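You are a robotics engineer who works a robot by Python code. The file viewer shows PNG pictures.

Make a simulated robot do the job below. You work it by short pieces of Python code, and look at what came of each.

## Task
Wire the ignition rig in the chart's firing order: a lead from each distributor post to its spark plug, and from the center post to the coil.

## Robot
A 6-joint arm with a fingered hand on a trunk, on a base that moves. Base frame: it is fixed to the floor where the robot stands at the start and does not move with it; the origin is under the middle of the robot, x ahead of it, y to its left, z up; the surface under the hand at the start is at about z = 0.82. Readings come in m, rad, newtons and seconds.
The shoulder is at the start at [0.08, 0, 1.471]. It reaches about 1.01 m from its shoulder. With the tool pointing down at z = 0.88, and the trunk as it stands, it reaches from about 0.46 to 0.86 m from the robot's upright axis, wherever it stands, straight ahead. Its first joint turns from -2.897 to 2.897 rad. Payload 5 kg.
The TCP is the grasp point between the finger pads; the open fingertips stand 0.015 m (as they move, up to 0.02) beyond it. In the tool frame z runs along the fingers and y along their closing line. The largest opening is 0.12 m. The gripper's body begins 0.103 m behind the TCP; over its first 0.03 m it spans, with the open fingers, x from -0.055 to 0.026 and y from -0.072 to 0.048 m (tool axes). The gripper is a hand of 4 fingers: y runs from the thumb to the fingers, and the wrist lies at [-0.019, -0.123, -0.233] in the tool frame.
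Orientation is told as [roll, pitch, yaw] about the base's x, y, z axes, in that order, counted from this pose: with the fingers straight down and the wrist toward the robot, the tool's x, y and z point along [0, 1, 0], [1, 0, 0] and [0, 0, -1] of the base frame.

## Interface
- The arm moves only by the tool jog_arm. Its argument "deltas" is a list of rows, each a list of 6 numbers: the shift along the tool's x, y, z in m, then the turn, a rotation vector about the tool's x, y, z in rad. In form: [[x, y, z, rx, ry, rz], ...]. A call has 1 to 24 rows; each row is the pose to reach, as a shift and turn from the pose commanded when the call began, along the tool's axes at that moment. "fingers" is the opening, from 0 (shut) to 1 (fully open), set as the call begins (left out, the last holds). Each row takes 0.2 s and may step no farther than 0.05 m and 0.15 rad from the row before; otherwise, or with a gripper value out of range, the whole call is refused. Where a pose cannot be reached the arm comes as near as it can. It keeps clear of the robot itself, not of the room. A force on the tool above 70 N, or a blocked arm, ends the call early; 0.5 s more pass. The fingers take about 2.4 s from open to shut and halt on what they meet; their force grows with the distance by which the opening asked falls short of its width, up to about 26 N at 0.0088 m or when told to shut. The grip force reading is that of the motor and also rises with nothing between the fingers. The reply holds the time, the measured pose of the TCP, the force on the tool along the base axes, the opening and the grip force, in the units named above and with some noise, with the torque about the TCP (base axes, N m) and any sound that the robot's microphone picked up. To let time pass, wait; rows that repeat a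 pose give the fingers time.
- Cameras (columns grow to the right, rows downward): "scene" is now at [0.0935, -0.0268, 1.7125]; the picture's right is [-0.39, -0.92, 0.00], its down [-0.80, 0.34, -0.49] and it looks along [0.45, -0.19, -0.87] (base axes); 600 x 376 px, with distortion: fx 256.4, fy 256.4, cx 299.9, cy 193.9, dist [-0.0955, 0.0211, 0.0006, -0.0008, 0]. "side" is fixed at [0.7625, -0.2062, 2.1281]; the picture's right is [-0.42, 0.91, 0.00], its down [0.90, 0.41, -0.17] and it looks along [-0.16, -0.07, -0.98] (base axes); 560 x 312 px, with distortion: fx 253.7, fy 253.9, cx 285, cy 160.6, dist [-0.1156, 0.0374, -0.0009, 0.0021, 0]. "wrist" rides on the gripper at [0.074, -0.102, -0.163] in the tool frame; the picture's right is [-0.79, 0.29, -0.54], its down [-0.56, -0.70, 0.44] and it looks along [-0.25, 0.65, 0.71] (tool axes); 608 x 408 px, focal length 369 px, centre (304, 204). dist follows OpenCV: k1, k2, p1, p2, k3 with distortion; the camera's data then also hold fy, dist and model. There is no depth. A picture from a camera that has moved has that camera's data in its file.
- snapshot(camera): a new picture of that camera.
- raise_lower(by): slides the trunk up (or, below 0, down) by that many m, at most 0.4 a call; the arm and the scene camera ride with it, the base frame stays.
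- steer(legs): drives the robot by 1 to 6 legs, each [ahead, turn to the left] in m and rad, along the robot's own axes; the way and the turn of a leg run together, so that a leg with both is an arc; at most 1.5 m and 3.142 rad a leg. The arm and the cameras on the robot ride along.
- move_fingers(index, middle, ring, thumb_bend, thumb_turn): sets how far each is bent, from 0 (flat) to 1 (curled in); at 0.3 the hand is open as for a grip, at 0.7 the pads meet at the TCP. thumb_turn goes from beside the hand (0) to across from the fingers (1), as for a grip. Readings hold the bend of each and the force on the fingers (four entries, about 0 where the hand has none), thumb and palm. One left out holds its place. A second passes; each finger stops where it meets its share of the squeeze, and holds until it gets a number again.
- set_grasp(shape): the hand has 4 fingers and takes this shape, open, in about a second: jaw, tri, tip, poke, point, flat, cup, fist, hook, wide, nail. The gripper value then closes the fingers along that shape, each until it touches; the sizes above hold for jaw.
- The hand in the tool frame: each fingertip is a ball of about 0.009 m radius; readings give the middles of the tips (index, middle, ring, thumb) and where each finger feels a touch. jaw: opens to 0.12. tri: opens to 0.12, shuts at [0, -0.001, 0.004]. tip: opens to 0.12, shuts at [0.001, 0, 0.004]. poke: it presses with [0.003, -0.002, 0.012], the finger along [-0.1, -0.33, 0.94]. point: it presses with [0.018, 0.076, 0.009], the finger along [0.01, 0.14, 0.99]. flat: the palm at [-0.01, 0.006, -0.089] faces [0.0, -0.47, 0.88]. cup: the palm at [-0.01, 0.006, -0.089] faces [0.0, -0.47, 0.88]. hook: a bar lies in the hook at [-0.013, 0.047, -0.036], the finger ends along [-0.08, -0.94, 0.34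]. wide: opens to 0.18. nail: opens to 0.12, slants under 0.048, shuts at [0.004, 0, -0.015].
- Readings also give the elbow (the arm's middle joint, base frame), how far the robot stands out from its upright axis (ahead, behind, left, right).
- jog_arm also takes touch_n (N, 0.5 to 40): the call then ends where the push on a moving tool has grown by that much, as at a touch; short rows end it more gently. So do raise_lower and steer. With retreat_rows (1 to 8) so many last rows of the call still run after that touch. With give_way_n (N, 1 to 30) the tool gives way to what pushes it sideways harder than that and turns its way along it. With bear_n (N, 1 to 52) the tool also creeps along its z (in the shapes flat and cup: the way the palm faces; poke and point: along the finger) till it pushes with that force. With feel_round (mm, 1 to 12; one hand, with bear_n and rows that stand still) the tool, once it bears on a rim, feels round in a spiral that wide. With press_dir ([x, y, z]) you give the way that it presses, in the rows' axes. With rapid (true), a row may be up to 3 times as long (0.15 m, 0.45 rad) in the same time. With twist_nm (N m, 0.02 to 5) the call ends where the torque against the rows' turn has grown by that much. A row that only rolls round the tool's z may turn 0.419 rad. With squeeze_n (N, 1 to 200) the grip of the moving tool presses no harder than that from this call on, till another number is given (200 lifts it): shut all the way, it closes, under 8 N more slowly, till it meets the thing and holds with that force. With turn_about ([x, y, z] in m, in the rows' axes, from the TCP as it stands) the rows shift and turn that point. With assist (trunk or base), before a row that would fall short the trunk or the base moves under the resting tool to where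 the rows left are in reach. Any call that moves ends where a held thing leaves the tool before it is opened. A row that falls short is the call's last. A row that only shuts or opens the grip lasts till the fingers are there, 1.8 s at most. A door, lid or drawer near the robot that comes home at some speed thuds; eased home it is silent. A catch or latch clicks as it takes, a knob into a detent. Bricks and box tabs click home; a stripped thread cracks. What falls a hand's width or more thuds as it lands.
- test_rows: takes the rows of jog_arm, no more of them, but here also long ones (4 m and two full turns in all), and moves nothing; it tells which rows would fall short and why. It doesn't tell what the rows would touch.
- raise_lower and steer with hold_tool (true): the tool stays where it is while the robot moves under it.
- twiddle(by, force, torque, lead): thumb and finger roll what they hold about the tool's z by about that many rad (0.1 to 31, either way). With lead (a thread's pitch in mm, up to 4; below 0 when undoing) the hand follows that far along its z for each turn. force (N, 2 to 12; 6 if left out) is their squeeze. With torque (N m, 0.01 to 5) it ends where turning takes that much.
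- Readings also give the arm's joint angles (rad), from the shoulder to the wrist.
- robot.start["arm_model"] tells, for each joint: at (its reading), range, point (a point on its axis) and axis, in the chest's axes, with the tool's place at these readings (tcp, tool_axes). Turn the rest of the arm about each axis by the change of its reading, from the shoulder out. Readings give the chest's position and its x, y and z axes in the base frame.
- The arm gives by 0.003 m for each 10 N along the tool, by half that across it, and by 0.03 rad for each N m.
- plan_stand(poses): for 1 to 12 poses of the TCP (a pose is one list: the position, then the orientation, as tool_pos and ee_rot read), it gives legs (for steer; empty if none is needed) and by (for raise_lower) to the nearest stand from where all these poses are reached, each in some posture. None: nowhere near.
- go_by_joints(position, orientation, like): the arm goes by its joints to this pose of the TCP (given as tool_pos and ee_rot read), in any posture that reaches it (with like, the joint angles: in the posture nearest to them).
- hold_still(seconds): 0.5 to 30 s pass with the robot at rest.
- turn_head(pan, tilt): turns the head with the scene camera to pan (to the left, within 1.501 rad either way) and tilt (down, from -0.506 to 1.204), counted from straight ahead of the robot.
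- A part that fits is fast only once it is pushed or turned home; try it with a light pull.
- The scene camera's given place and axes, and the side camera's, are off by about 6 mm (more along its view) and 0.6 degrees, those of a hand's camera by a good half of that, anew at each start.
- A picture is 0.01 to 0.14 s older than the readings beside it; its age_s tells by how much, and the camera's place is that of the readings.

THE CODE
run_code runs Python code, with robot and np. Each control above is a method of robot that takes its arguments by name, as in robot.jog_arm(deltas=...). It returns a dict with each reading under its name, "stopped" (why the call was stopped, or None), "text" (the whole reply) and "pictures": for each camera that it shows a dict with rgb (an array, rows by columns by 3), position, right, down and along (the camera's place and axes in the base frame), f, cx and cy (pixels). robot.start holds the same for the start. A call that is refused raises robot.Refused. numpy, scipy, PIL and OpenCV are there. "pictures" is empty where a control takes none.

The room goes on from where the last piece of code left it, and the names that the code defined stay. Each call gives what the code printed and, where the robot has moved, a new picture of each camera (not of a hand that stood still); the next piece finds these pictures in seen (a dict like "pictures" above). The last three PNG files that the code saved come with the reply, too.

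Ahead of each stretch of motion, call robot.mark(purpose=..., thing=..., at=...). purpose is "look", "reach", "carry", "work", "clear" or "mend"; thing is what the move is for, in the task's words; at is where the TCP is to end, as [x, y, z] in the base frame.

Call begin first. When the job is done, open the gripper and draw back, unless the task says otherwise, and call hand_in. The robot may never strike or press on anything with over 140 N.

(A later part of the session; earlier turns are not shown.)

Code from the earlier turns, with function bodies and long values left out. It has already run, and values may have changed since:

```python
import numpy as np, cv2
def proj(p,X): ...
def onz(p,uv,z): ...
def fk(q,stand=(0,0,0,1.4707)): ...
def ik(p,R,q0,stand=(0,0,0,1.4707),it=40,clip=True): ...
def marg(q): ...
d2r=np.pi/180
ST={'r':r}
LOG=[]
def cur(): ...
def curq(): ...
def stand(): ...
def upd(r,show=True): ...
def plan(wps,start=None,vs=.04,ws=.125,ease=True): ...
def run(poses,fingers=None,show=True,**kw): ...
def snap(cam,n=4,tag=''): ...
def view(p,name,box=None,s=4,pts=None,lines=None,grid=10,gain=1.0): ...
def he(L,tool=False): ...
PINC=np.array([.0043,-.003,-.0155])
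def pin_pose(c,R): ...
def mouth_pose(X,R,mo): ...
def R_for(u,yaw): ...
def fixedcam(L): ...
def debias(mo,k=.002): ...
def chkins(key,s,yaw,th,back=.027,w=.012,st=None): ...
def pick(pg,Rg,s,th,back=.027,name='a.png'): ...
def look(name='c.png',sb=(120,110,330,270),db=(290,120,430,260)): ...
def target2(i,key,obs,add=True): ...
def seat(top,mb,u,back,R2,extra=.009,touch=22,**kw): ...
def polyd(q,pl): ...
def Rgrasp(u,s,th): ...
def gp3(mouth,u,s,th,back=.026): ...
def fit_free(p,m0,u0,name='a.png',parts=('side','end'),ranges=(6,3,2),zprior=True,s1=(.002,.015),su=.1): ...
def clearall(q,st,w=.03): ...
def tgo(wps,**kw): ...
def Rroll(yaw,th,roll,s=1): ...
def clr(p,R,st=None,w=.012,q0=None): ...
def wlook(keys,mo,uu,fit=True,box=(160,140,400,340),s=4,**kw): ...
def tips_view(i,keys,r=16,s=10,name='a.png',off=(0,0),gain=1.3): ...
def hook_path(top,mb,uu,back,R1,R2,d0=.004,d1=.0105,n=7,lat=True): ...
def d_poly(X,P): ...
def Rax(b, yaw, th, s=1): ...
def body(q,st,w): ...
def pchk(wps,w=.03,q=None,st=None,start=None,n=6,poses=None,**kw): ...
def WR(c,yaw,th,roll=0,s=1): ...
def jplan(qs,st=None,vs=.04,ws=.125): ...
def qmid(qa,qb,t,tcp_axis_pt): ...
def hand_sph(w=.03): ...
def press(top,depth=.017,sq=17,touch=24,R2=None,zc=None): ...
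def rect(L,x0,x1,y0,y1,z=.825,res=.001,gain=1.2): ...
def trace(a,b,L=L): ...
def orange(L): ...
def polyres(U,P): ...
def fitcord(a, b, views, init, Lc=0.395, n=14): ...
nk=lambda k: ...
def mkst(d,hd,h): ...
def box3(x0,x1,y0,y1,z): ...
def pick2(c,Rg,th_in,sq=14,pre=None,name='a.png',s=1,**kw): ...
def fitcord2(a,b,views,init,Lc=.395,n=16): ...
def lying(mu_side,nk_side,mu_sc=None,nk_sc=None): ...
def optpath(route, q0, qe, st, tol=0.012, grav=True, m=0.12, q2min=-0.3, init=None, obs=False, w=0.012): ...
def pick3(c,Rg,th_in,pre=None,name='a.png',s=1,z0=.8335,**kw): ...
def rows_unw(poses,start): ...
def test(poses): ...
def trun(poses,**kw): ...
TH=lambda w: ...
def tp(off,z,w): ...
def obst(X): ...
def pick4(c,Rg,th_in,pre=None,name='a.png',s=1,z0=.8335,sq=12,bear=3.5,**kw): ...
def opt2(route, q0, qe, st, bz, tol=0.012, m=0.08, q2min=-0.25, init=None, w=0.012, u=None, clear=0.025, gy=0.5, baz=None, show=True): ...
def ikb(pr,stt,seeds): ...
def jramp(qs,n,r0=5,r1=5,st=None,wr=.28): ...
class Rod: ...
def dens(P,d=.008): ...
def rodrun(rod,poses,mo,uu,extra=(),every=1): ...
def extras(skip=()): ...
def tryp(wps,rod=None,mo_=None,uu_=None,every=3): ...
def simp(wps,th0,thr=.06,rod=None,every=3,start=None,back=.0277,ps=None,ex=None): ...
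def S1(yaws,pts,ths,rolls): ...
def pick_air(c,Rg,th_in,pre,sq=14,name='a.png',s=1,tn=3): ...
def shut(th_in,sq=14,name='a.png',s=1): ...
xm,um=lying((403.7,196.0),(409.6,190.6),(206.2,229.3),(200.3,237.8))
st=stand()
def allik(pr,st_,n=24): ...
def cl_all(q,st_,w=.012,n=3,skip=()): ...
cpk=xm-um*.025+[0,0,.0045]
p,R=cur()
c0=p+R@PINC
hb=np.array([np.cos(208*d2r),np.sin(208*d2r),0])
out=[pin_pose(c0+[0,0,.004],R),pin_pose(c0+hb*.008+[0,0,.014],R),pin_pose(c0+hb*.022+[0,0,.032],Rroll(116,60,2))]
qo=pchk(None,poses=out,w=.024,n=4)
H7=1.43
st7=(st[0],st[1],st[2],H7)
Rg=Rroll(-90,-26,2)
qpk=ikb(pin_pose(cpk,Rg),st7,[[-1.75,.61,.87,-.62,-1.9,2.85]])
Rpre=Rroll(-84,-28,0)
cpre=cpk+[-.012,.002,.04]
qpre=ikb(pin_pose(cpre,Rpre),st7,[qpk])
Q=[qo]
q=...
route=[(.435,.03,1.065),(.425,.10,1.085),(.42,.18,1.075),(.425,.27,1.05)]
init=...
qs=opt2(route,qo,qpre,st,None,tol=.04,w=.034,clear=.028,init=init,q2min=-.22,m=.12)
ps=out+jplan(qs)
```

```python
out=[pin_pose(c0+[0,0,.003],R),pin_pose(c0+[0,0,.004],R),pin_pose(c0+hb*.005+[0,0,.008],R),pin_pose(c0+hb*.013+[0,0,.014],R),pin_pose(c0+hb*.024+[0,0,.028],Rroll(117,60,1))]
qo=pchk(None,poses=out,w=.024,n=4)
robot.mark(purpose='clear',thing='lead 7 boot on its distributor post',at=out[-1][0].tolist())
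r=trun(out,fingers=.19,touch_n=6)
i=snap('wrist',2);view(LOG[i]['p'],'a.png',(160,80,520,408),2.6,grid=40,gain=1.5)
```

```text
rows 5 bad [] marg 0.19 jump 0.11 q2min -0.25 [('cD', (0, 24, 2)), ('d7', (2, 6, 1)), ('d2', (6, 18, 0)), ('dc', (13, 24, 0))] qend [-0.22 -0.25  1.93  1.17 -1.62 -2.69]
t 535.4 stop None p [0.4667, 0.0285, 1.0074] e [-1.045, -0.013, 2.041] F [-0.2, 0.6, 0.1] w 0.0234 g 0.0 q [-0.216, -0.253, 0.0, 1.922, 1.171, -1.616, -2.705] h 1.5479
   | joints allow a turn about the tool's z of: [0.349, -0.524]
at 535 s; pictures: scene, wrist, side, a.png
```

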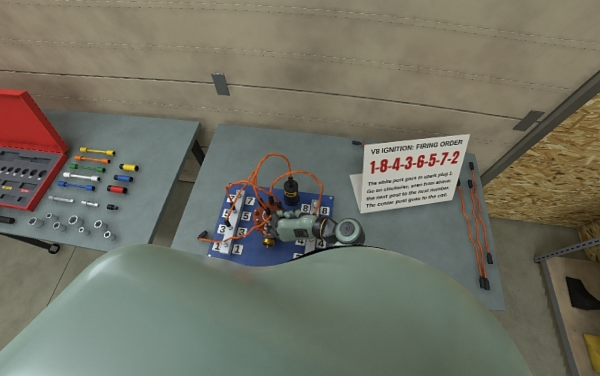

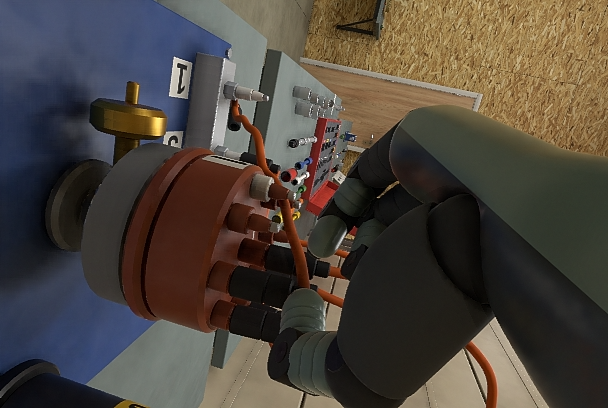

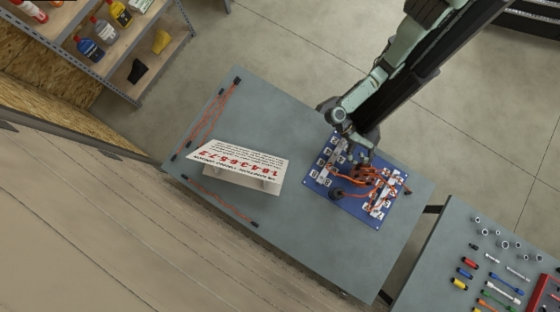

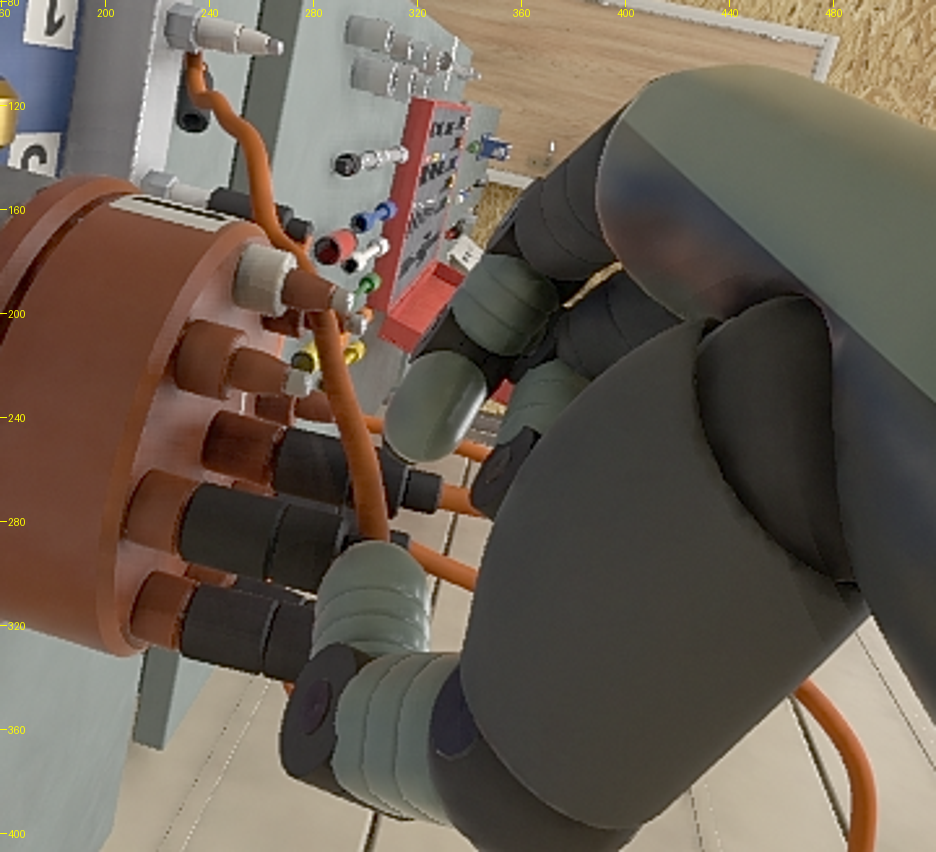

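```python
qs2=[curq()]+qs[1:]
ps=jplan(qs2);pchk(None,poses=ps,w=.034)
robot.mark(purpose='reach',thing='free boot of lead 7',at=pin_pose(cpk,Rg)[0].tolist())
r=trun(ps[:24]) if len(ps)<=24 else None
if r is None:
    t=test(ps[:24]);print(t)
    r=run(ps,fingers=.28)
i1,i2=look('c.png',sb=(170,190,260,270),db=(370,160,440,220))
```

```text
rows 35 bad [] marg 0.06 jump 0.19 q2min -0.25 [('cD', (20, 24, 0)), ('d7', (21, 25, 0)), ('cH', (22, 22, 7)), ('d2', (24, 24, 0)), ('cB', (26, 22, 9)), ('dc', (36, 24, 0))] qend [-1.79  0.49  1.09 -0.72 -1.95  2.68]
every row is in reach
t 539.5 stop None p [0.4215, 0.1776, 1.0607] e [0.042, 0.236, 0.369] F [-1.1, -0.3, -0.5] w 0.0326 g 0.1 q [-1.208, 0.009, 0.0, 2.206, -0.063, -1.808, 0.229] h 1.5479
   | joints allow a turn about the tool's z of: [0.524, -1.222]
t 543.3 stop None p [0.4413, 0.3545, 0.9779] e [0.491, 0.004, -1.468] F [-0.4, 0.1, -0.3] w 0.0326 g 0.0 q [-1.796, 0.496, 0.0, 1.091, -0.716, -1.95, 2.683] h 1.5479
   | joints allow a turn about the tool's z of: [0.349, -5.585]
at 543 s; pictures: scene, wrist, side, c.png
```

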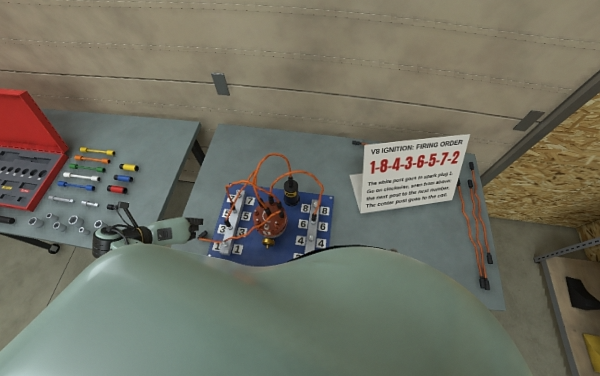

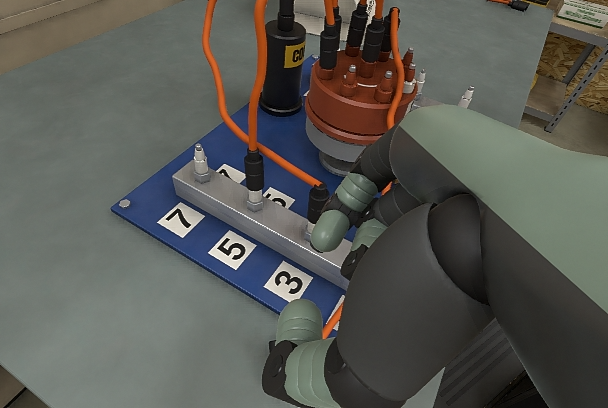

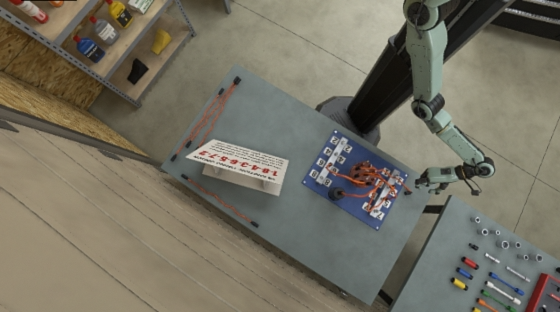

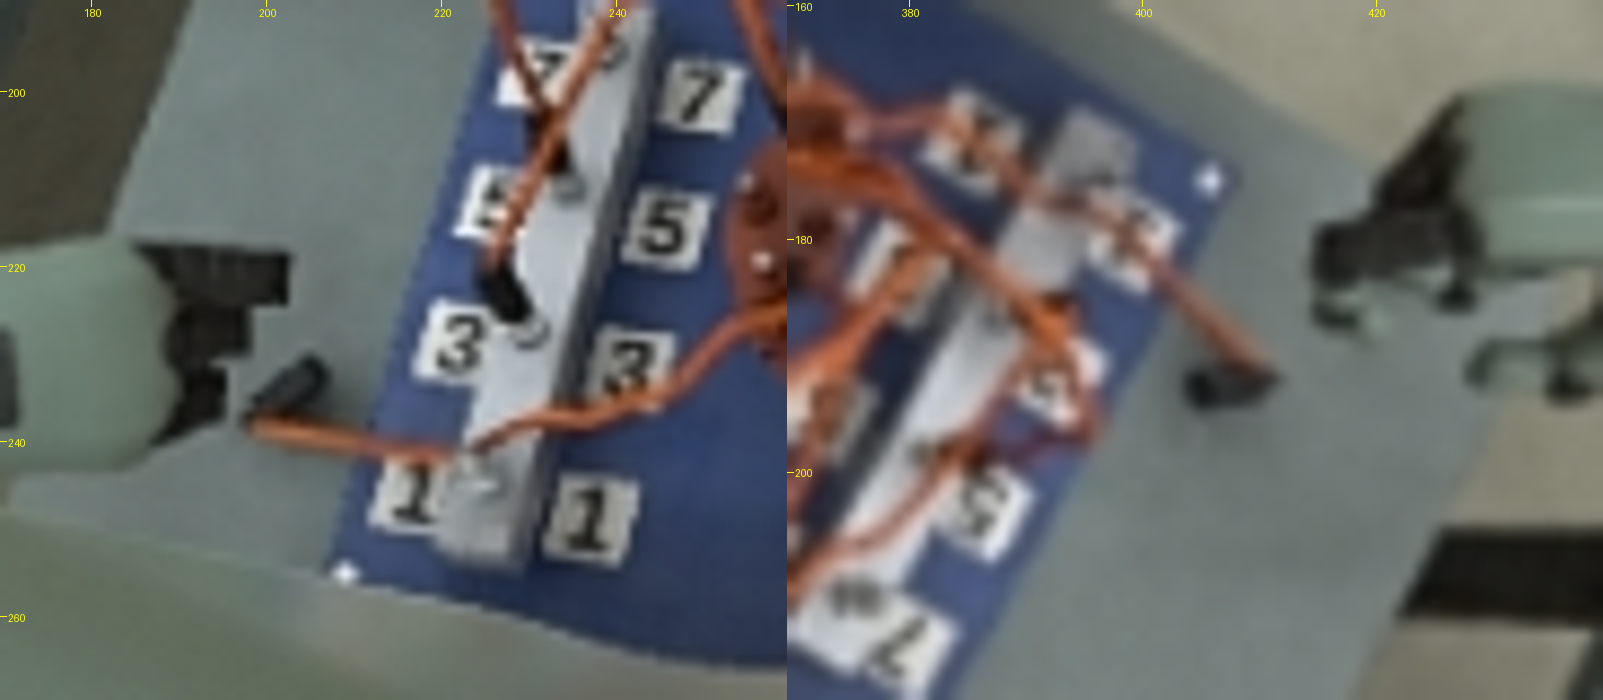

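```python
S,D=fixedcam(LOG[i1]),fixedcam(LOG[i2])
xm,um=lying((404.2,193),(411.3,192),(206,231.8),(198,237.3))
r=upd(robot.raise_lower(by=H7-stand()[3]))
i=snap('wrist',2);pw=he(LOG[i])
view(LOG[i]['p'],'a.png',(220,190,400,370),5,grid=10,gain=1.3,pts={'m':proj(pw,xm)[0],'n':proj(pw,xm-um*.042)[0]})
```

```text
[0.4595 0.3395 0.829 ] az -55 len 0.038
t 545.2 stop None p [0.4425, 0.3536, 0.861] e [0.49, 0.002, -1.47] F [0.0, 0.0, -0.4] w 0.0326 g 0.0 q [-1.794, 0.496, 0.0, 1.089, -0.714, -1.948, 2.681] h 1.4321
at 545 s; pictures: scene, wrist, side, a.png
```

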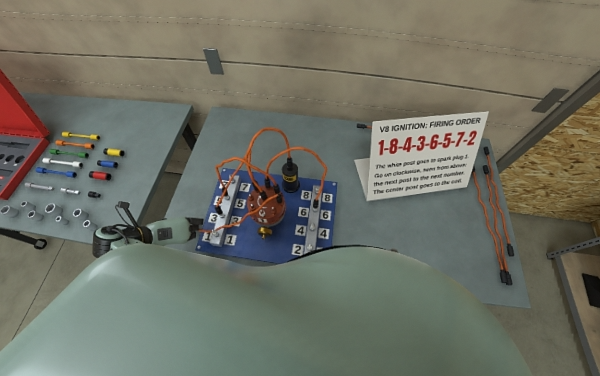

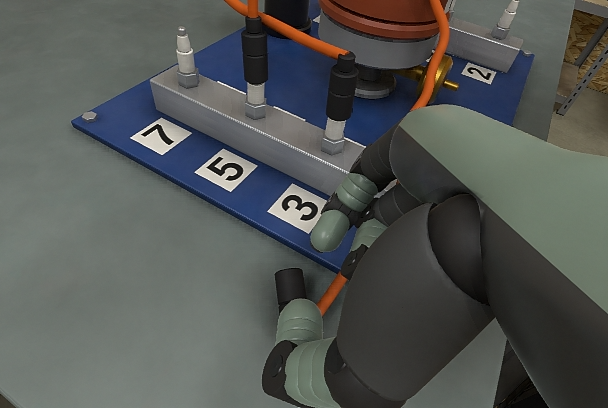

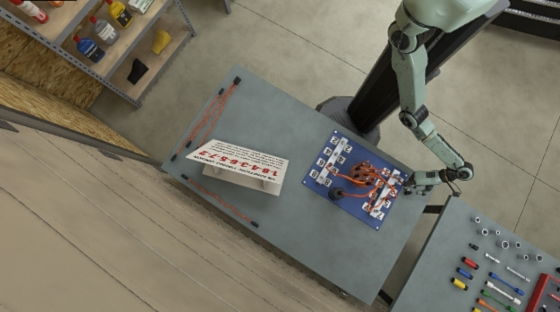

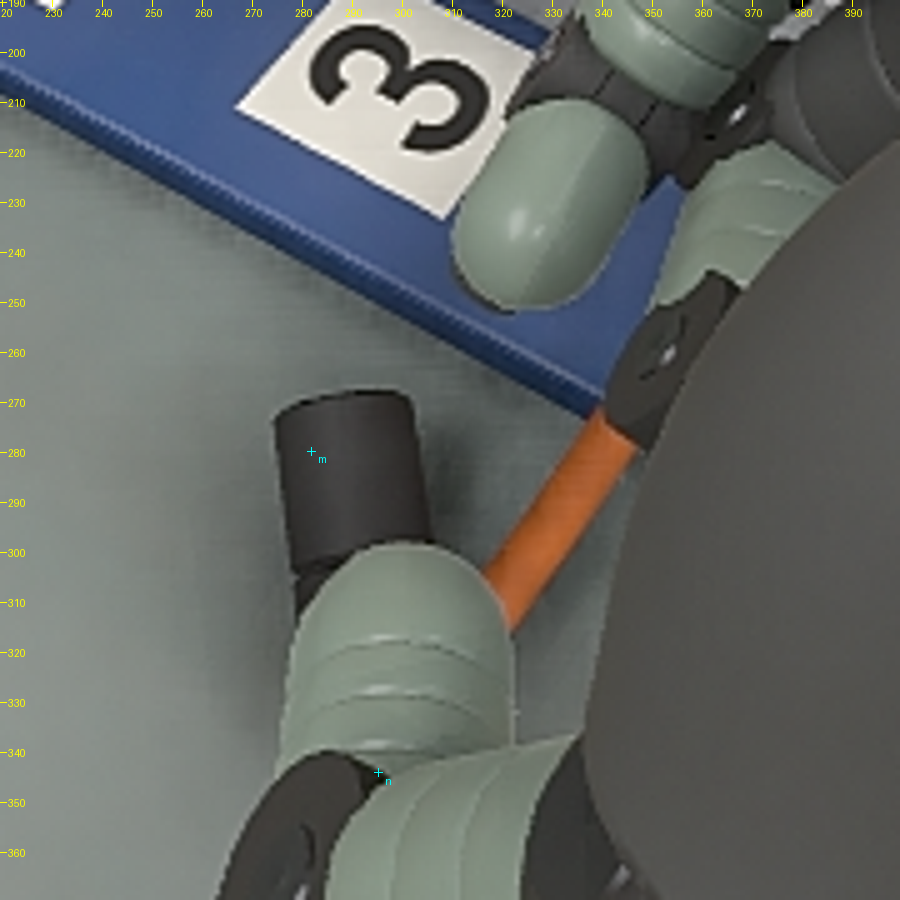

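```python
M=onz(pw,(288.3,271.8),.8285);M2=onz(pw,(292.0,301),.8285);u_=(M-M2)/np.linalg.norm(M-M2);N=M-u_*.040
print('M',M,'az',np.arctan2(u_[1],u_[0])/d2r,'N',N,np.linalg.norm(M-M2))
print('board',onz(pw,(220,208),.82),onz(pw,(338,274),.82))
for z in (.835,.84,.845,.85): print(z,onz(pw,(319,310),z),onz(pw,(343,275),z+.006))
p,R=cur();T=np.array(ST['r']['fingertips']);print(T,p+T@R.T)
print(hand_sph(.033).round(3))
```

```text
M [0.4583 0.3321 0.8285] az -59.409863068029445 N [0.4379 0.3665 0.8285] 0.020786748780720923
board [0.5297 0.2995 0.82  ] [0.428  0.3136 0.82  ]
0.835 [0.4299 0.3514 0.835 ] [0.4243 0.3261 0.841 ]
0.84 [0.4297 0.3539 0.84  ] [0.4242 0.3292 0.846 ]
0.845 [0.4295 0.3563 0.845 ] [0.4242 0.3324 0.851 ]
0.85 [0.4293 0.3588 0.85  ] [0.4241 0.3356 0.856 ]
[[ 0.003   0.0263 -0.0149]
 [-0.0109 -0.0039 -0.0563]
 [-0.0336 -0.0087 -0.0656]
 [ 0.003  -0.027  -0.0159]] [[0.4408 0.327  0.8755]
 [0.4062 0.3538 0.9056]
 [0.3814 0.3561 0.9031]
 [0.435  0.3799 0.8765]]
[[ 0.006  0.044 -0.03   0.01 ]
 [ 0.008  0.055 -0.055  0.012]
 [ 0.01   0.03  -0.1    0.016]
 [ 0.003 -0.052 -0.028  0.012]
 [ 0.    -0.052 -0.058  0.016]
 [ 0.    -0.045 -0.1    0.022]
 [-0.013  0.003 -0.042  0.011]
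 [-0.036  0.01  -0.052  0.012]
 [-0.033 -0.006 -0.07   0.01 ]
 [-0.035  0.02  -0.11   0.028]
 [ 0.003  0.02  -0.11   0.024]
 [-0.03  -0.04  -0.125  0.032]
 [-0.002 -0.04  -0.125  0.029]
 [-0.019 -0.05  -0.14   0.04 ]
 [-0.019 -0.081 -0.177  0.044]
 [-0.019 -0.123 -0.233  0.062]
 [ 0.078 -0.11  -0.173  0.024]
 [ 0.04  -0.095 -0.175  0.016]
 [ 0.005  0.034 -0.023  0.009]
 [ 0.003 -0.04  -0.022  0.01 ]
 [ 0.007  0.054 -0.042  0.01 ]
 [ 0.002 -0.058 -0.042  0.014]
 [-0.037  0.029 -0.042  0.012]
 [-0.014  0.03  -0.037  0.012]]
at 545 s; pictures: none, as the robot has not moved
```

```python
N=M-u_*.0415
Ti=np.array([.003,.0315,-.0125])
def tp(x,y,z,yaw,th): return mouth_pose([x,y,z],Rroll(yaw,th,0),Ti)
A=plan([tp(.4412,.3275,.848,-82,-10)],vs=.012,ws=.1,ease=False)
arc=[tp(N[0]+r_*np.cos(a*d2r),N[1]+r_*np.sin(a*d2r),.8322,yw,th) for a,r_,yw,th in [(-84,.040,-82,-8),(-76,.039,-82,-8),(-66,.038,-82,-9),(-56,.037,-82,-11),(-46,.036,-82,-14),(-36,.035,-82,-18),(-28,.034,-82,-22),(-24,.034,-82,-24)]]
pchk(None,poses=A+arc,w=.044)
robot.mark(purpose='reach',thing='free boot of lead 7',at=arc[-1][0].tolist())
r=trun(A,fingers=.37)
Ti=np.array(r['fingertips'])[0];print(r['fingertips'])
arc=[tp(N[0]+r_*np.cos(a*d2r),N[1]+r_*np.sin(a*d2r),.8322,yw,th) for a,r_,yw,th in [(-84,.040,-82,-8),(-76,.039,-82,-8),(-66,.038,-82,-9),(-56,.037,-82,-11),(-46,.036,-82,-14),(-36,.035,-82,-18),(-28,.034,-82,-22),(-24,.034,-82,-24)]]
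r=trun([tp(N[0]+.04*np.cos(-84*d2r),N[1]+.04*np.sin(-84*d2r),.839,-82,-8)]+arc,touch_n=4)
i=snap('wrist',2);pw=he(LOG[i])
view(LOG[i]['p'],'a.png',(220,190,400,370),5,grid=10,gain=1.3,pts={'n':proj(pw,N)[0]})
```

```text
rows 12 bad [] marg 0.05 jump 0.09 q2min 0.52 [('cD', (-11, 23, 5)), ('table', (5, 24, 8)), ('board', (9, 18, 4)), ('railL', (35, 20, 4)), ('p1', (42, 20, 0)), ('p3', (48, 20, 0))] qend [-1.76  0.68  0.66 -0.64 -1.74  2.75]
t 546.4 stop None p [0.4354, 0.3589, 0.8347] e [0.169, -0.002, -1.427] F [-0.3, 1.0, -0.1] w 0.0436 g 0.1 q [-1.714, 0.602, 0.0, 0.915, -0.51, -1.957, 2.505] h 1.4321
   | joints allow a turn about the tool's z of: [0.524, -5.411]
[[0.003, 0.0318, -0.0138], [-0.0109, -0.0039, -0.0563], [-0.0336, -0.0087, -0.0656], [0.003, -0.0325, -0.0155]]
t 549.2 stop None p [0.4672, 0.3846, 0.8205] e [0.419, 0.006, -1.433] F [-0.7, -0.6, 0.3] w 0.0436 g 0.0 q [-1.759, 0.67, 0.0, 0.679, -0.642, -1.74, 2.752] h 1.4321
   | joints allow a turn about the tool's z of: [0.175, -5.585]
at 549 s; pictures: scene, wrist, side, a.png
```

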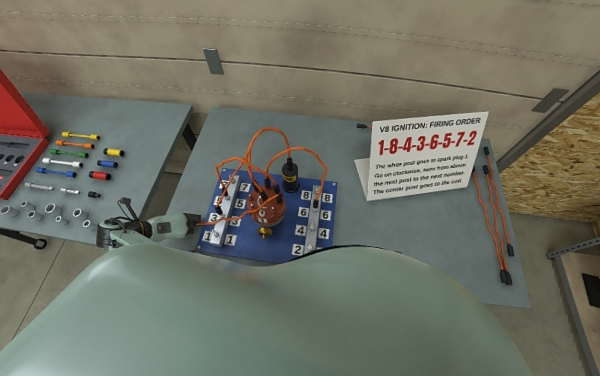

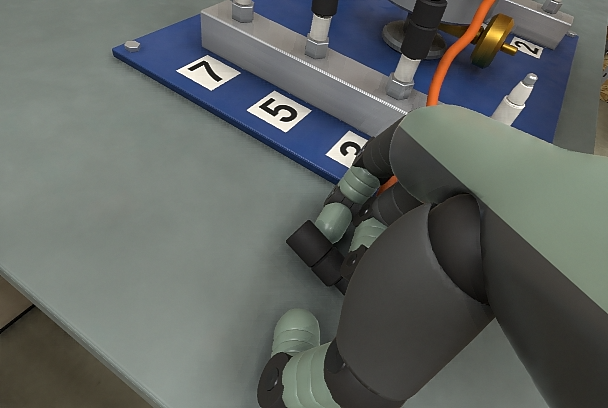

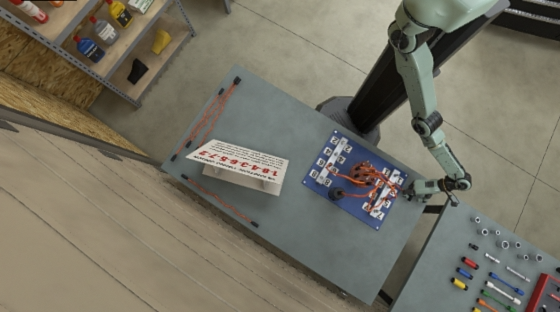

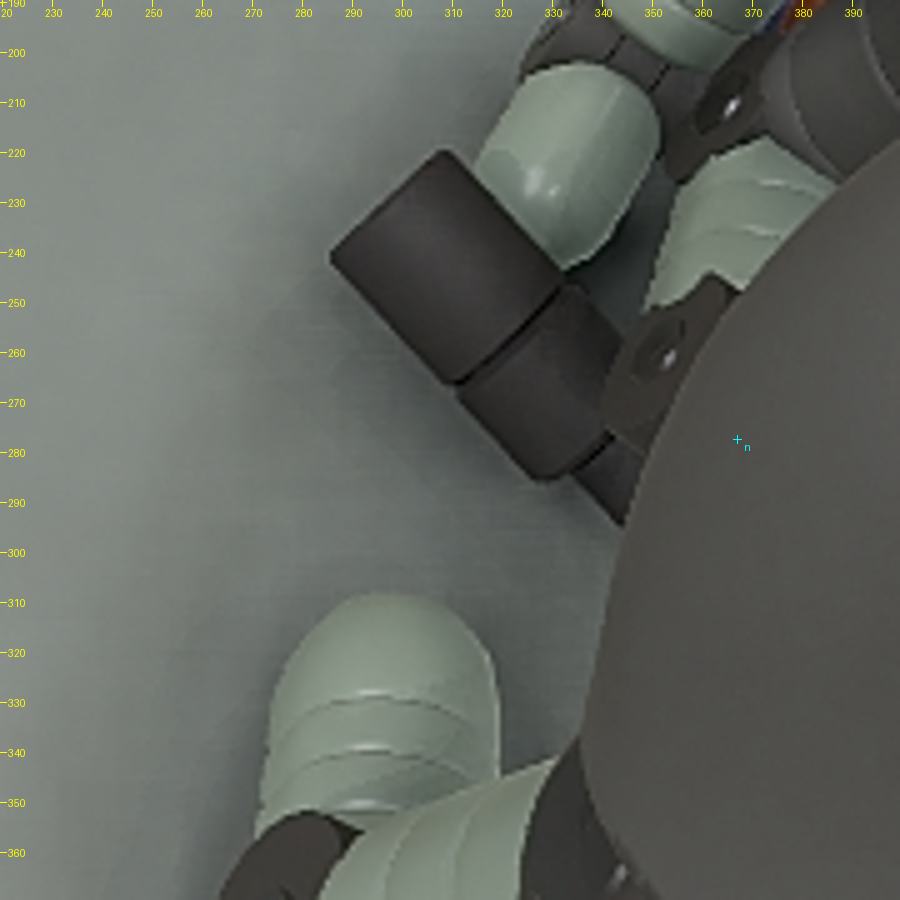

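```python
M=onz(pw,(296.8,230),.8285);M2=onz(pw,(338,275.5),.8285);u_=(M-M2)/np.linalg.norm(M-M2);az=np.arctan2(u_[1],u_[0])/d2r
print('M',M,'az',az,np.linalg.norm(M-M2))
cpk=M-u_*.026;yw=max(az-90,-91);Rg=Rroll(yw,-28,1)
ps=plan([pin_pose(np.r_[cpk[:2],.8345],Rg)],vs=.008,ws=.06,ease=False);pchk(None,poses=ps+[pin_pose(np.r_[cpk[:2],.828],Rg)],w=.044);print(cpk,yw)
```

```text
M [0.4842 0.3599 0.8285] az -25.113374725078295 0.035703859759279415
rows 4 bad [] marg 0.02 jump 0.08 q2min 0.69 [('cD', (-11, 23, 2)), ('table', (-1, 24, 3)), ('board', (7, 0, 3)), ('railL', (44, 20, 3)), ('p3', (57, 20, 3)), ('p1', (61, 1, 3))] qend [-1.76  0.77  0.43 -0.63 -1.71  2.98]
[0.4606 0.3709 0.8285] -91
at 549 s; pictures: none, as the robot has not moved
```

```python
p,R=cur();t0=p+R@Ti;print(t0)
arc=[tp(x,y,.8322,yw_,th) for x,y,yw_,th in [(.4715,.357,-83,-25),(.4735,.361,-83,-25),(.475,.365,-84,-26),(.4755,.368,-84,-26)]]
pchk(None,poses=arc,w=.044)
r=trun(arc,touch_n=4)
i=snap('wrist',2);pw=he(LOG[i])
view(LOG[i]['p'],'a.png',(220,190,400,370),5,grid=10,gain=1.3)
```

```text
[0.4687 0.3526 0.8341]
rows 4 bad [] marg 0.07 jump 0.13 q2min 0.72 [('cD', (-6, 22, 0)), ('table', (4, 24, 0)), ('board', (27, 0, 0)), ('railL', (66, 20, 0)), ('p3', (73, 20, 0)), ('p1', (79, 9, 0))] qend [-1.76  0.87  0.25 -0.64 -1.58  2.93]
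t 550.5 stop None p [0.4755, 0.4004, 0.8175] e [0.455, -0.005, -1.464] F [-0.1, -2.5, 3.5] w 0.0437 g 0.0 q [-1.766, 0.918, 0.0, 0.152, -0.649, -1.539, 2.964] h 1.4313
   | joints allow a turn about the tool's z of: [0.0, -0.175]
at 551 s; pictures: scene, wrist, side, a.png
```

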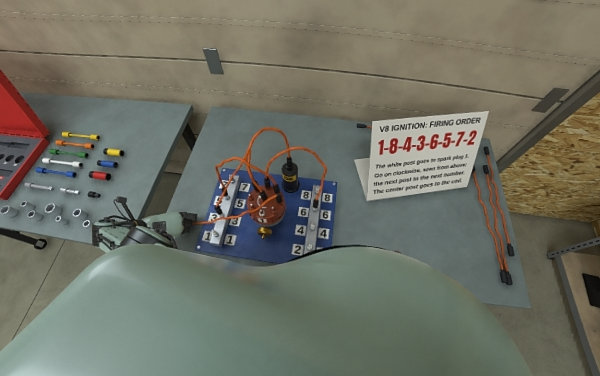

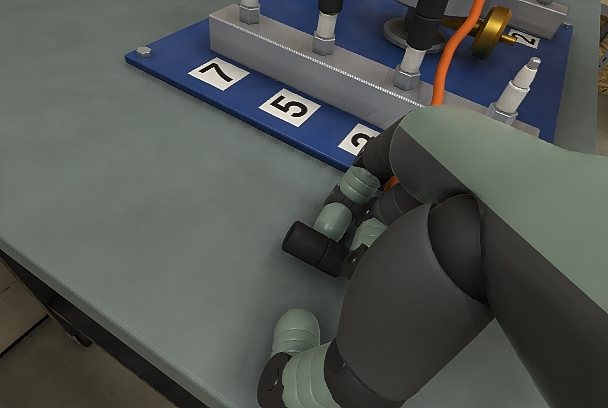

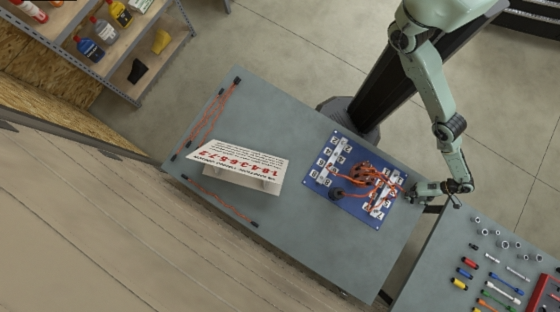

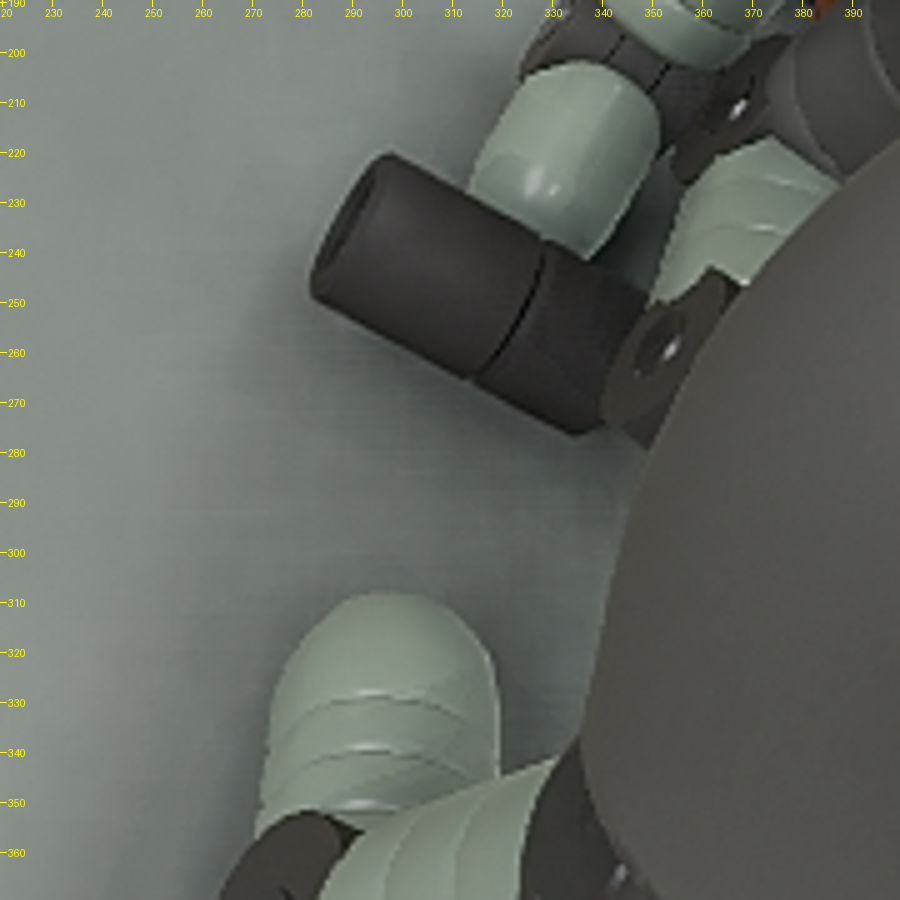

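```python
M=onz(pw,(289.5,234.5),.8285);M2=onz(pw,(342,262.5),.8285);u_=(M-M2)/np.linalg.norm(M-M2);az=np.arctan2(u_[1],u_[0])/d2r
p,R=cur();print('M',M,'az',az,np.linalg.norm(M-M2),p+np.array(r['fingertips'])@R.T,r['touch'])
cpk=M-u_*.026;yw=max(az-90,-86);Rg=Rroll(yw,-28,1)
ps=plan([pin_pose(np.r_[cpk[:2],.8345],Rg)],vs=.008,ws=.06,ease=False);pchk(None,poses=ps+[pin_pose(np.r_[cpk[:2],.828],Rg)],w=.044);print(cpk,yw)
```

```text
Traceback (most recent call last):
  File "code285", line 2, in <module>
    p,R=cur();print('M',M,'az',az,np.linalg.norm(M-M2),p+np.array(r['fingertips'])@R.T,r['touch'])
                                                                                       ~^^^^^^^^^
KeyError: 'touch'
at 551 s; pictures: none, as the robot has not moved
```

```python
print('M',M,'az',az,np.linalg.norm(M-M2),p+np.array(r['fingertips'])@R.T,r.get('touch'))
cpk=M-u_*.026;yw=max(az-90,-86);Rg=Rroll(yw,-28,1)
ps=plan([pin_pose(np.r_[cpk[:2],.8345],Rg)],vs=.008,ws=.06,ease=False);pchk(None,poses=ps+[pin_pose(np.r_[cpk[:2],.828],Rg)],w=.044);print(cpk,yw)
```

```text
M [0.4934 0.3818 0.8285] az -5.462668780747791 0.033228386736217135 [[0.4747 0.3692 0.832 ]
 [0.4406 0.4013 0.8622]
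 [0.4159 0.403  0.8616]
 [0.4679 0.4324 0.8326]] None
rows 4 bad [0, 1, 2, 3] marg 0.0 jump 1.2 q2min 0.97 [('cD', (-4, 22, 0)), ('table', (5, 24, 0)), ('board', (33, 20, 0)), ('railL', (74, 20, 0)), ('p3', (81, 20, 0)), ('p1', (88, 9, 0))] qend [-2.06  2.16  0.03 -1.55 -2.01  3.  ]
[0.4675 0.3843 0.8285] -86
at 551 s; pictures: none, as the robot has not moved
```

```python
for yw in (-78,-80,-82,-84):
  for th,ro in ((-26,0),(-26,2),(-28,0),(-28,2)):
    qq=[ikb(WR(np.r_[cpk[:2],z],yw,th,ro),stand(),[[-1.76,.7,.6,-.64,-1.7,2.8]]) for z in (.8345,.829)]
    print(yw,th,ro,[None if q is None else q.round(2).tolist() for q in qq])
```

```text
-78 -26 0 [[-1.77, 0.6, 0.79, -0.7, -1.73, 2.69], [-1.77, 0.61, 0.76, -0.69, -1.71, 2.7]]
-78 -26 2 [[-1.77, 0.63, 0.72, -0.71, -1.73, 2.7], [-1.77, 0.64, 0.69, -0.71, -1.71, 2.72]]
-78 -28 0 [[-1.77, 0.59, 0.79, -0.72, -1.72, 2.71], [-1.77, 0.6, 0.76, -0.72, -1.7, 2.73]]
-78 -28 2 [[-1.78, 0.62, 0.73, -0.74, -1.72, 2.73], [-1.78, 0.63, 0.69, -0.73, -1.7, 2.74]]
-80 -26 0 [[-1.76, 0.63, 0.74, -0.68, -1.73, 2.73], [-1.76, 0.64, 0.71, -0.68, -1.71, 2.74]]
-80 -26 2 [[-1.77, 0.66, 0.67, -0.7, -1.73, 2.74], [-1.77, 0.67, 0.63, -0.7, -1.71, 2.76]]
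-80 -28 0 [[-1.77, 0.62, 0.75, -0.71, -1.72, 2.75], [-1.77, 0.63, 0.72, -0.7, -1.7, 2.77]]
-80 -28 2 [[-1.78, 0.65, 0.68, -0.72, -1.72, 2.77], [-1.78, 0.66, 0.64, -0.72, -1.7, 2.78]]
-82 -26 0 [[-1.76, 0.66, 0.69, -0.67, -1.73, 2.76], [-1.76, 0.67, 0.66, -0.67, -1.71, 2.78]]
-82 -26 2 [[-1.77, 0.69, 0.61, -0.68, -1.73, 2.78], [-1.77, 0.71, 0.56, -0.68, -1.7, 2.8]]
-82 -28 0 [[-1.77, 0.65, 0.7, -0.69, -1.73, 2.79], [-1.77, 0.66, 0.66, -0.69, -1.71, 2.81]]
-82 -28 2 [[-1.78, 0.68, 0.61, -0.71, -1.72, 2.81], [-1.78, 0.7, 0.57, -0.7, -1.7, 2.83]]
-84 -26 0 [[-1.76, 0.68, 0.64, -0.66, -1.73, 2.81], [-1.76, 0.7, 0.6, -0.65, -1.71, 2.82]]
-84 -26 2 [[-1.76, 0.73, 0.54, -0.67, -1.72, 2.83], [-1.76, 0.75, 0.48, -0.67, -1.69, 2.85]]
-84 -28 0 [[-1.77, 0.68, 0.64, -0.68, -1.73, 2.83], [-1.77, 0.69, 0.6, -0.68, -1.7, 2.85]]
-84 -28 2 [[-1.77, 0.72, 0.54, -0.69, -1.71, 2.86], [-1.77, 0.74, 0.49, -0.69, -1.69, 2.88]]
at 551 s; pictures: none, as the robot has not moved
```

```python
Rg=Rroll(-85,-27,1)
ps=plan([pin_pose(np.r_[cpk[:2],.8345],Rg)],vs=.008,ws=.06,ease=False)
robot.mark(purpose='reach',thing='free boot of lead 7',at=ps[-1][0].tolist())
r=trun(ps,fingers=.30)
if not r['stopped']:
    mo,uu=pick4(cpk,Rg,63,sq=14,z0=.833)
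    print(mo,uu)
```

```text
would fall short: row 3, 4 (row 3: joint 3, 6 at its end (1 is at the shoulder); short by 0.008 m and 0.017 rad; another posture of the arm reaches the last pose; with assist the robot looks for a place from which the rows are in reach)
Traceback (most recent call last):
  File "code288", line 4, in <module>
    r=trun(ps,fingers=.30)
  File "code177", line 15, in trun
    if 'every row' not in t: print(t);raise RuntimeError('not run')
                                      ^^^^^^^^^^^^^^^^^^^^^^^^^^^^^
RuntimeError: not run
at 551 s; pictures: scene, wrist, side
```

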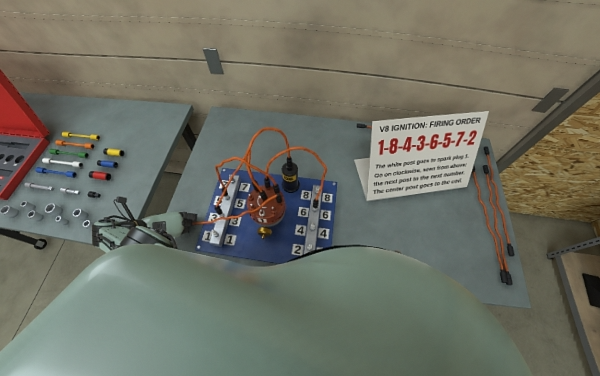

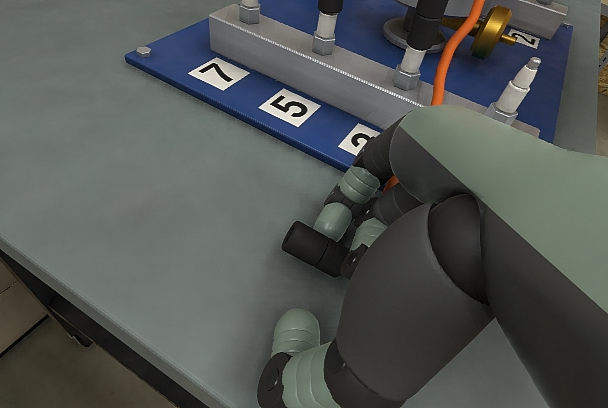

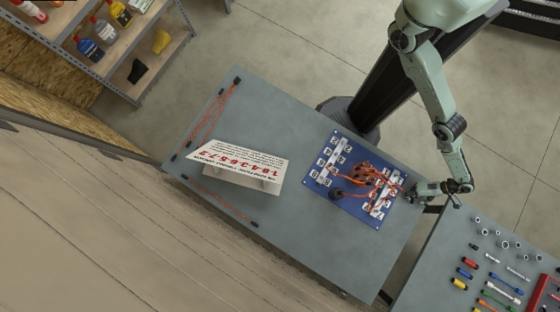

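```python
p,R=cur();c0=p+R@PINC;print(c0,curq())
for yw,th,ro in ((-84,-27,0),(-83,-27,0),(-82,-27,0),(-80,-27,0)):
    Rg=Rroll(yw,th,ro)
    ps=plan([pin_pose(np.r_[cpk[:2],.8345],Rg)],vs=.003,ws=.06,ease=False)+[pin_pose(np.r_[cpk[:2],z],Rg) for z in (.832,.829,.826)]
    print(yw,len(ps),test(ps)[:90])
```

```text
[0.4722 0.4031 0.8333] [-1.766  0.918  0.152 -0.649 -1.539  2.964]
-84 10 would fall short: row 4, 5, 6, 7, 8, 9, 10, 11 (row 4: joint 3, 6 at its end (1 is at the 
-83 10 would fall short: row 4, 5, 6, 7, 8, 9, 10, 11 (row 4: joint 3, 6 at its end (1 is at the 
-82 10 would fall short: row 3, 4, 5, 6, 7, 8, 9, 10, 11 (row 3: joint 3, 6 at its end (1 is at t
-80 10 would fall short: row 3, 4, 5, 6, 7, 8, 9, 10, 11 (row 3: joint 3, 6 at its end (1 is at t
at 551 s; pictures: scene, wrist, side
```

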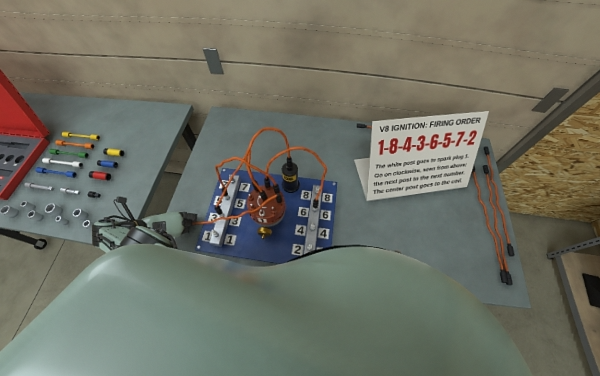

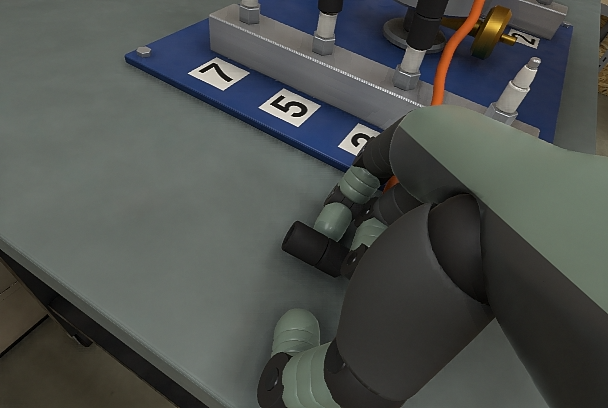

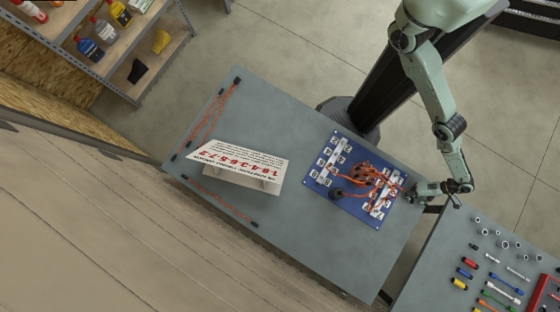

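```python
q=curq();dd=[]
for q3 in np.arange(0,.5,.04):
    qq=q.copy();qq[2]=q3;pts=fk(qq,stand())[2];dd.append((round(q3,2),round(np.linalg.norm(pts[4]-pts[1])*1000,2)))
print(dd)
Rg=Rroll(-84,-27,0)
for dy in (.0005,.001,.002,.004):
    first=[(p+[0,dy,0],R)]
    ps=first+plan([pin_pose(np.r_[cpk[:2],.8345],Rg)],start=first[0],vs=.006,ws=.06,ease=False)
    print(dy,test(ps)[:120])
for first in ([(p+[0,-.012,.006],R)],[(p+[0,-.02,.0],R)],[(p+[0,-.02,.02],R)],[(p+[0,-.03,.03],R)]):
    print(test(first)[:200])
```

```text
[(np.float64(0.0), np.float64(746.99)), (np.float64(0.04), np.float64(748.39)), (np.float64(0.08), np.float64(749.49)), (np.float64(0.12), np.float64(750.3)), (np.float64(0.16), np.float64(750.8)), (np.float64(0.2), np.float64(751.01)), (np.float64(0.24), np.float64(750.93)), (np.float64(0.28), np.float64(750.54)), (np.float64(0.32), np.float64(749.86)), (np.float64(0.36), np.float64(748.88)), (np.float64(0.4), np.float64(747.6)), (np.float64(0.44), np.float64(746.02)), (np.float64(0.48), np.float64(744.15))]
0.0005 every row is in reach
0.001 every row is in reach
0.002 every row is in reach
0.004 would fall short: row 1 (row 1: the arm is stretched; short by 0.005 m and 0.0 rad; another posture of the arm reaches t
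would fall short: row 1, 2 (row 1: joint 3, 6 at its end (1 is at the shoulder); short by 0.008 m and 0.0 rad; another posture of the arm reaches the last pose; with assist the robot looks for a place
would fall short: row 1, 2 (row 1: joint 3, 6 at its end (1 is at the shoulder); short by 0.012 m and 0.0 rad; another posture of the arm reaches the last pose; with assist the robot looks for a place
would fall short: row 1, 2 (row 1: joint 3, 6 at its end (1 is at the shoulder); short by 0.024 m and 0.0 rad; another posture of the arm reaches the last pose; with assist the robot looks for a place
would fall short: row 1, 2 (row 1: joint 3, 6 at its end (1 is at the shoulder); short by 0.038 m and 0.0 rad; another posture of the arm reaches the last pose; with assist the robot looks for a place
at 551 s; pictures: scene, wrist, side
```

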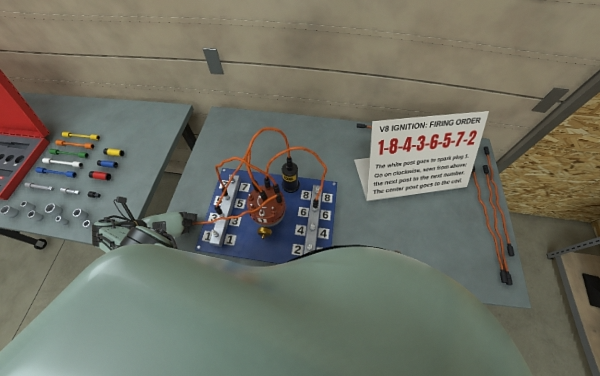

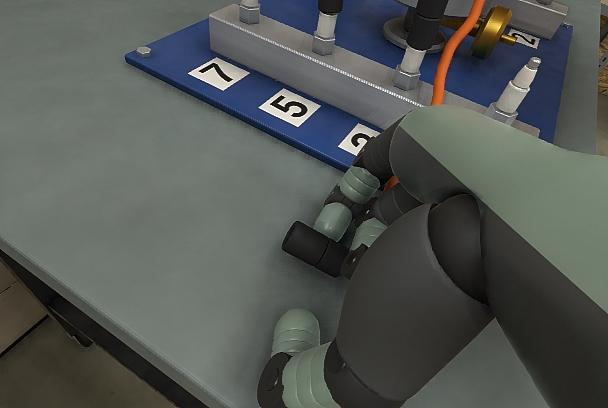

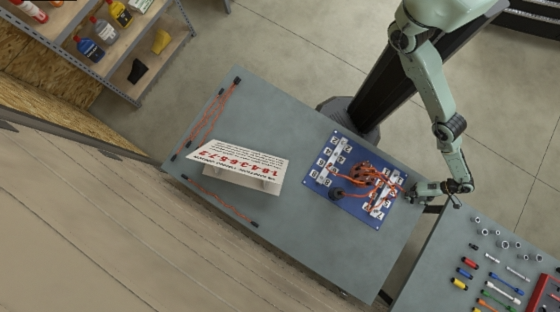

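```python
first=[(p+[0,.001,0],R)]
ps=first+plan([pin_pose(np.r_[cpk[:2],.8345],Rg)],start=first[0],vs=.006,ws=.06,ease=False)
r=trun(ps,fingers=.32)
i=snap('wrist',2);pw=he(LOG[i])
view(LOG[i]['p'],'a.png',(220,190,400,370),5,grid=10,gain=1.3)
```

```text
t 552.2 stop None p [0.4699, 0.3824, 0.818] e [0.468, 0.001, -1.462] F [0.5, 0.0, 0.9] w 0.0387 g 0.2 q [-1.765, 0.679, 0.0, 0.642, -0.667, -1.728, 2.817] h 1.4309
   | joints allow a turn about the tool's z of: [0.175, -5.585]
at 552 s; pictures: scene, wrist, side, a.png
```

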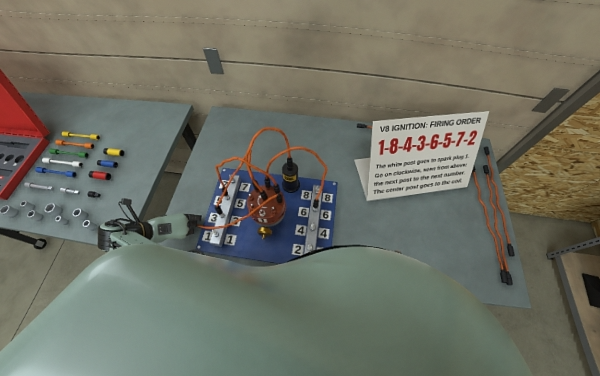

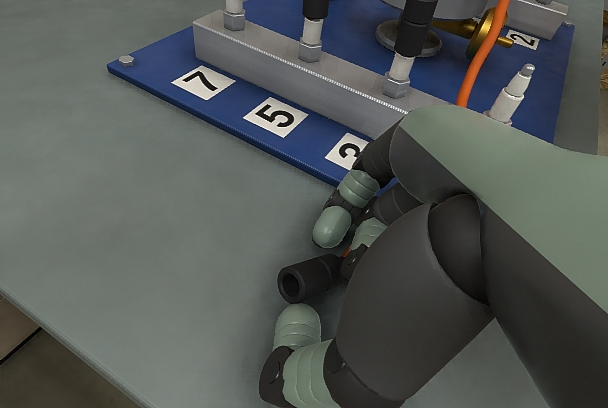

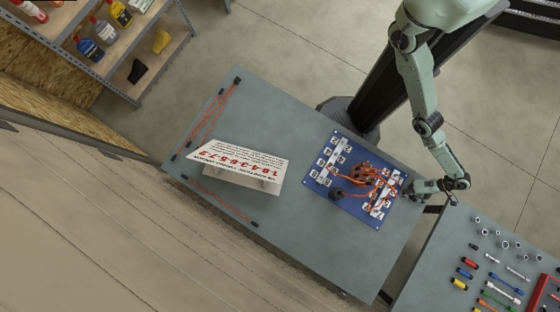

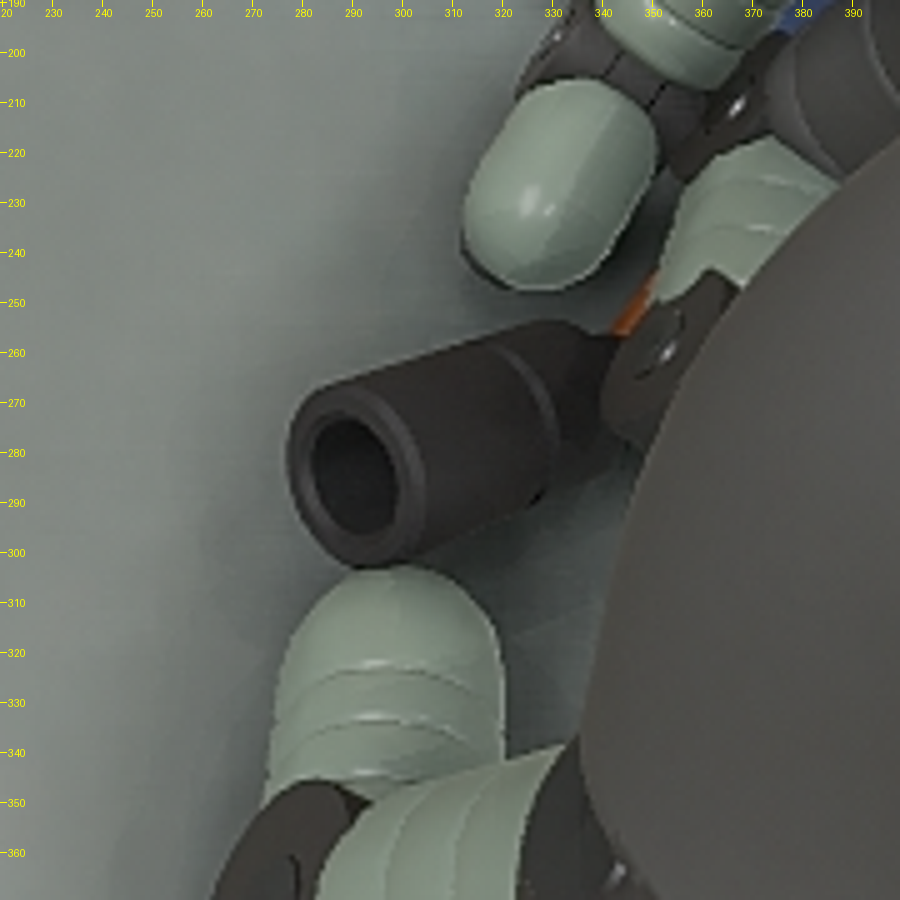

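```python
M=onz(pw,(290.7,284.5),.8285);M2=onz(pw,(320,273.5),.8285);u_=(M-M2)/np.linalg.norm(M-M2);az=np.arctan2(u_[1],u_[0])/d2r
p,R=cur();print('M',M,'az',az,np.linalg.norm(M-M2),p+np.array(r['fingertips'])@R.T)
```

```text
M [0.4742 0.3917 0.8285] az 49.159160259534495 0.01714257590228255 [[0.4696 0.3524 0.8331]
 [0.4341 0.3831 0.862 ]
 [0.4098 0.3839 0.8603]
 [0.4625 0.4123 0.8339]]
at 552 s; pictures: none, as the robot has not moved
```

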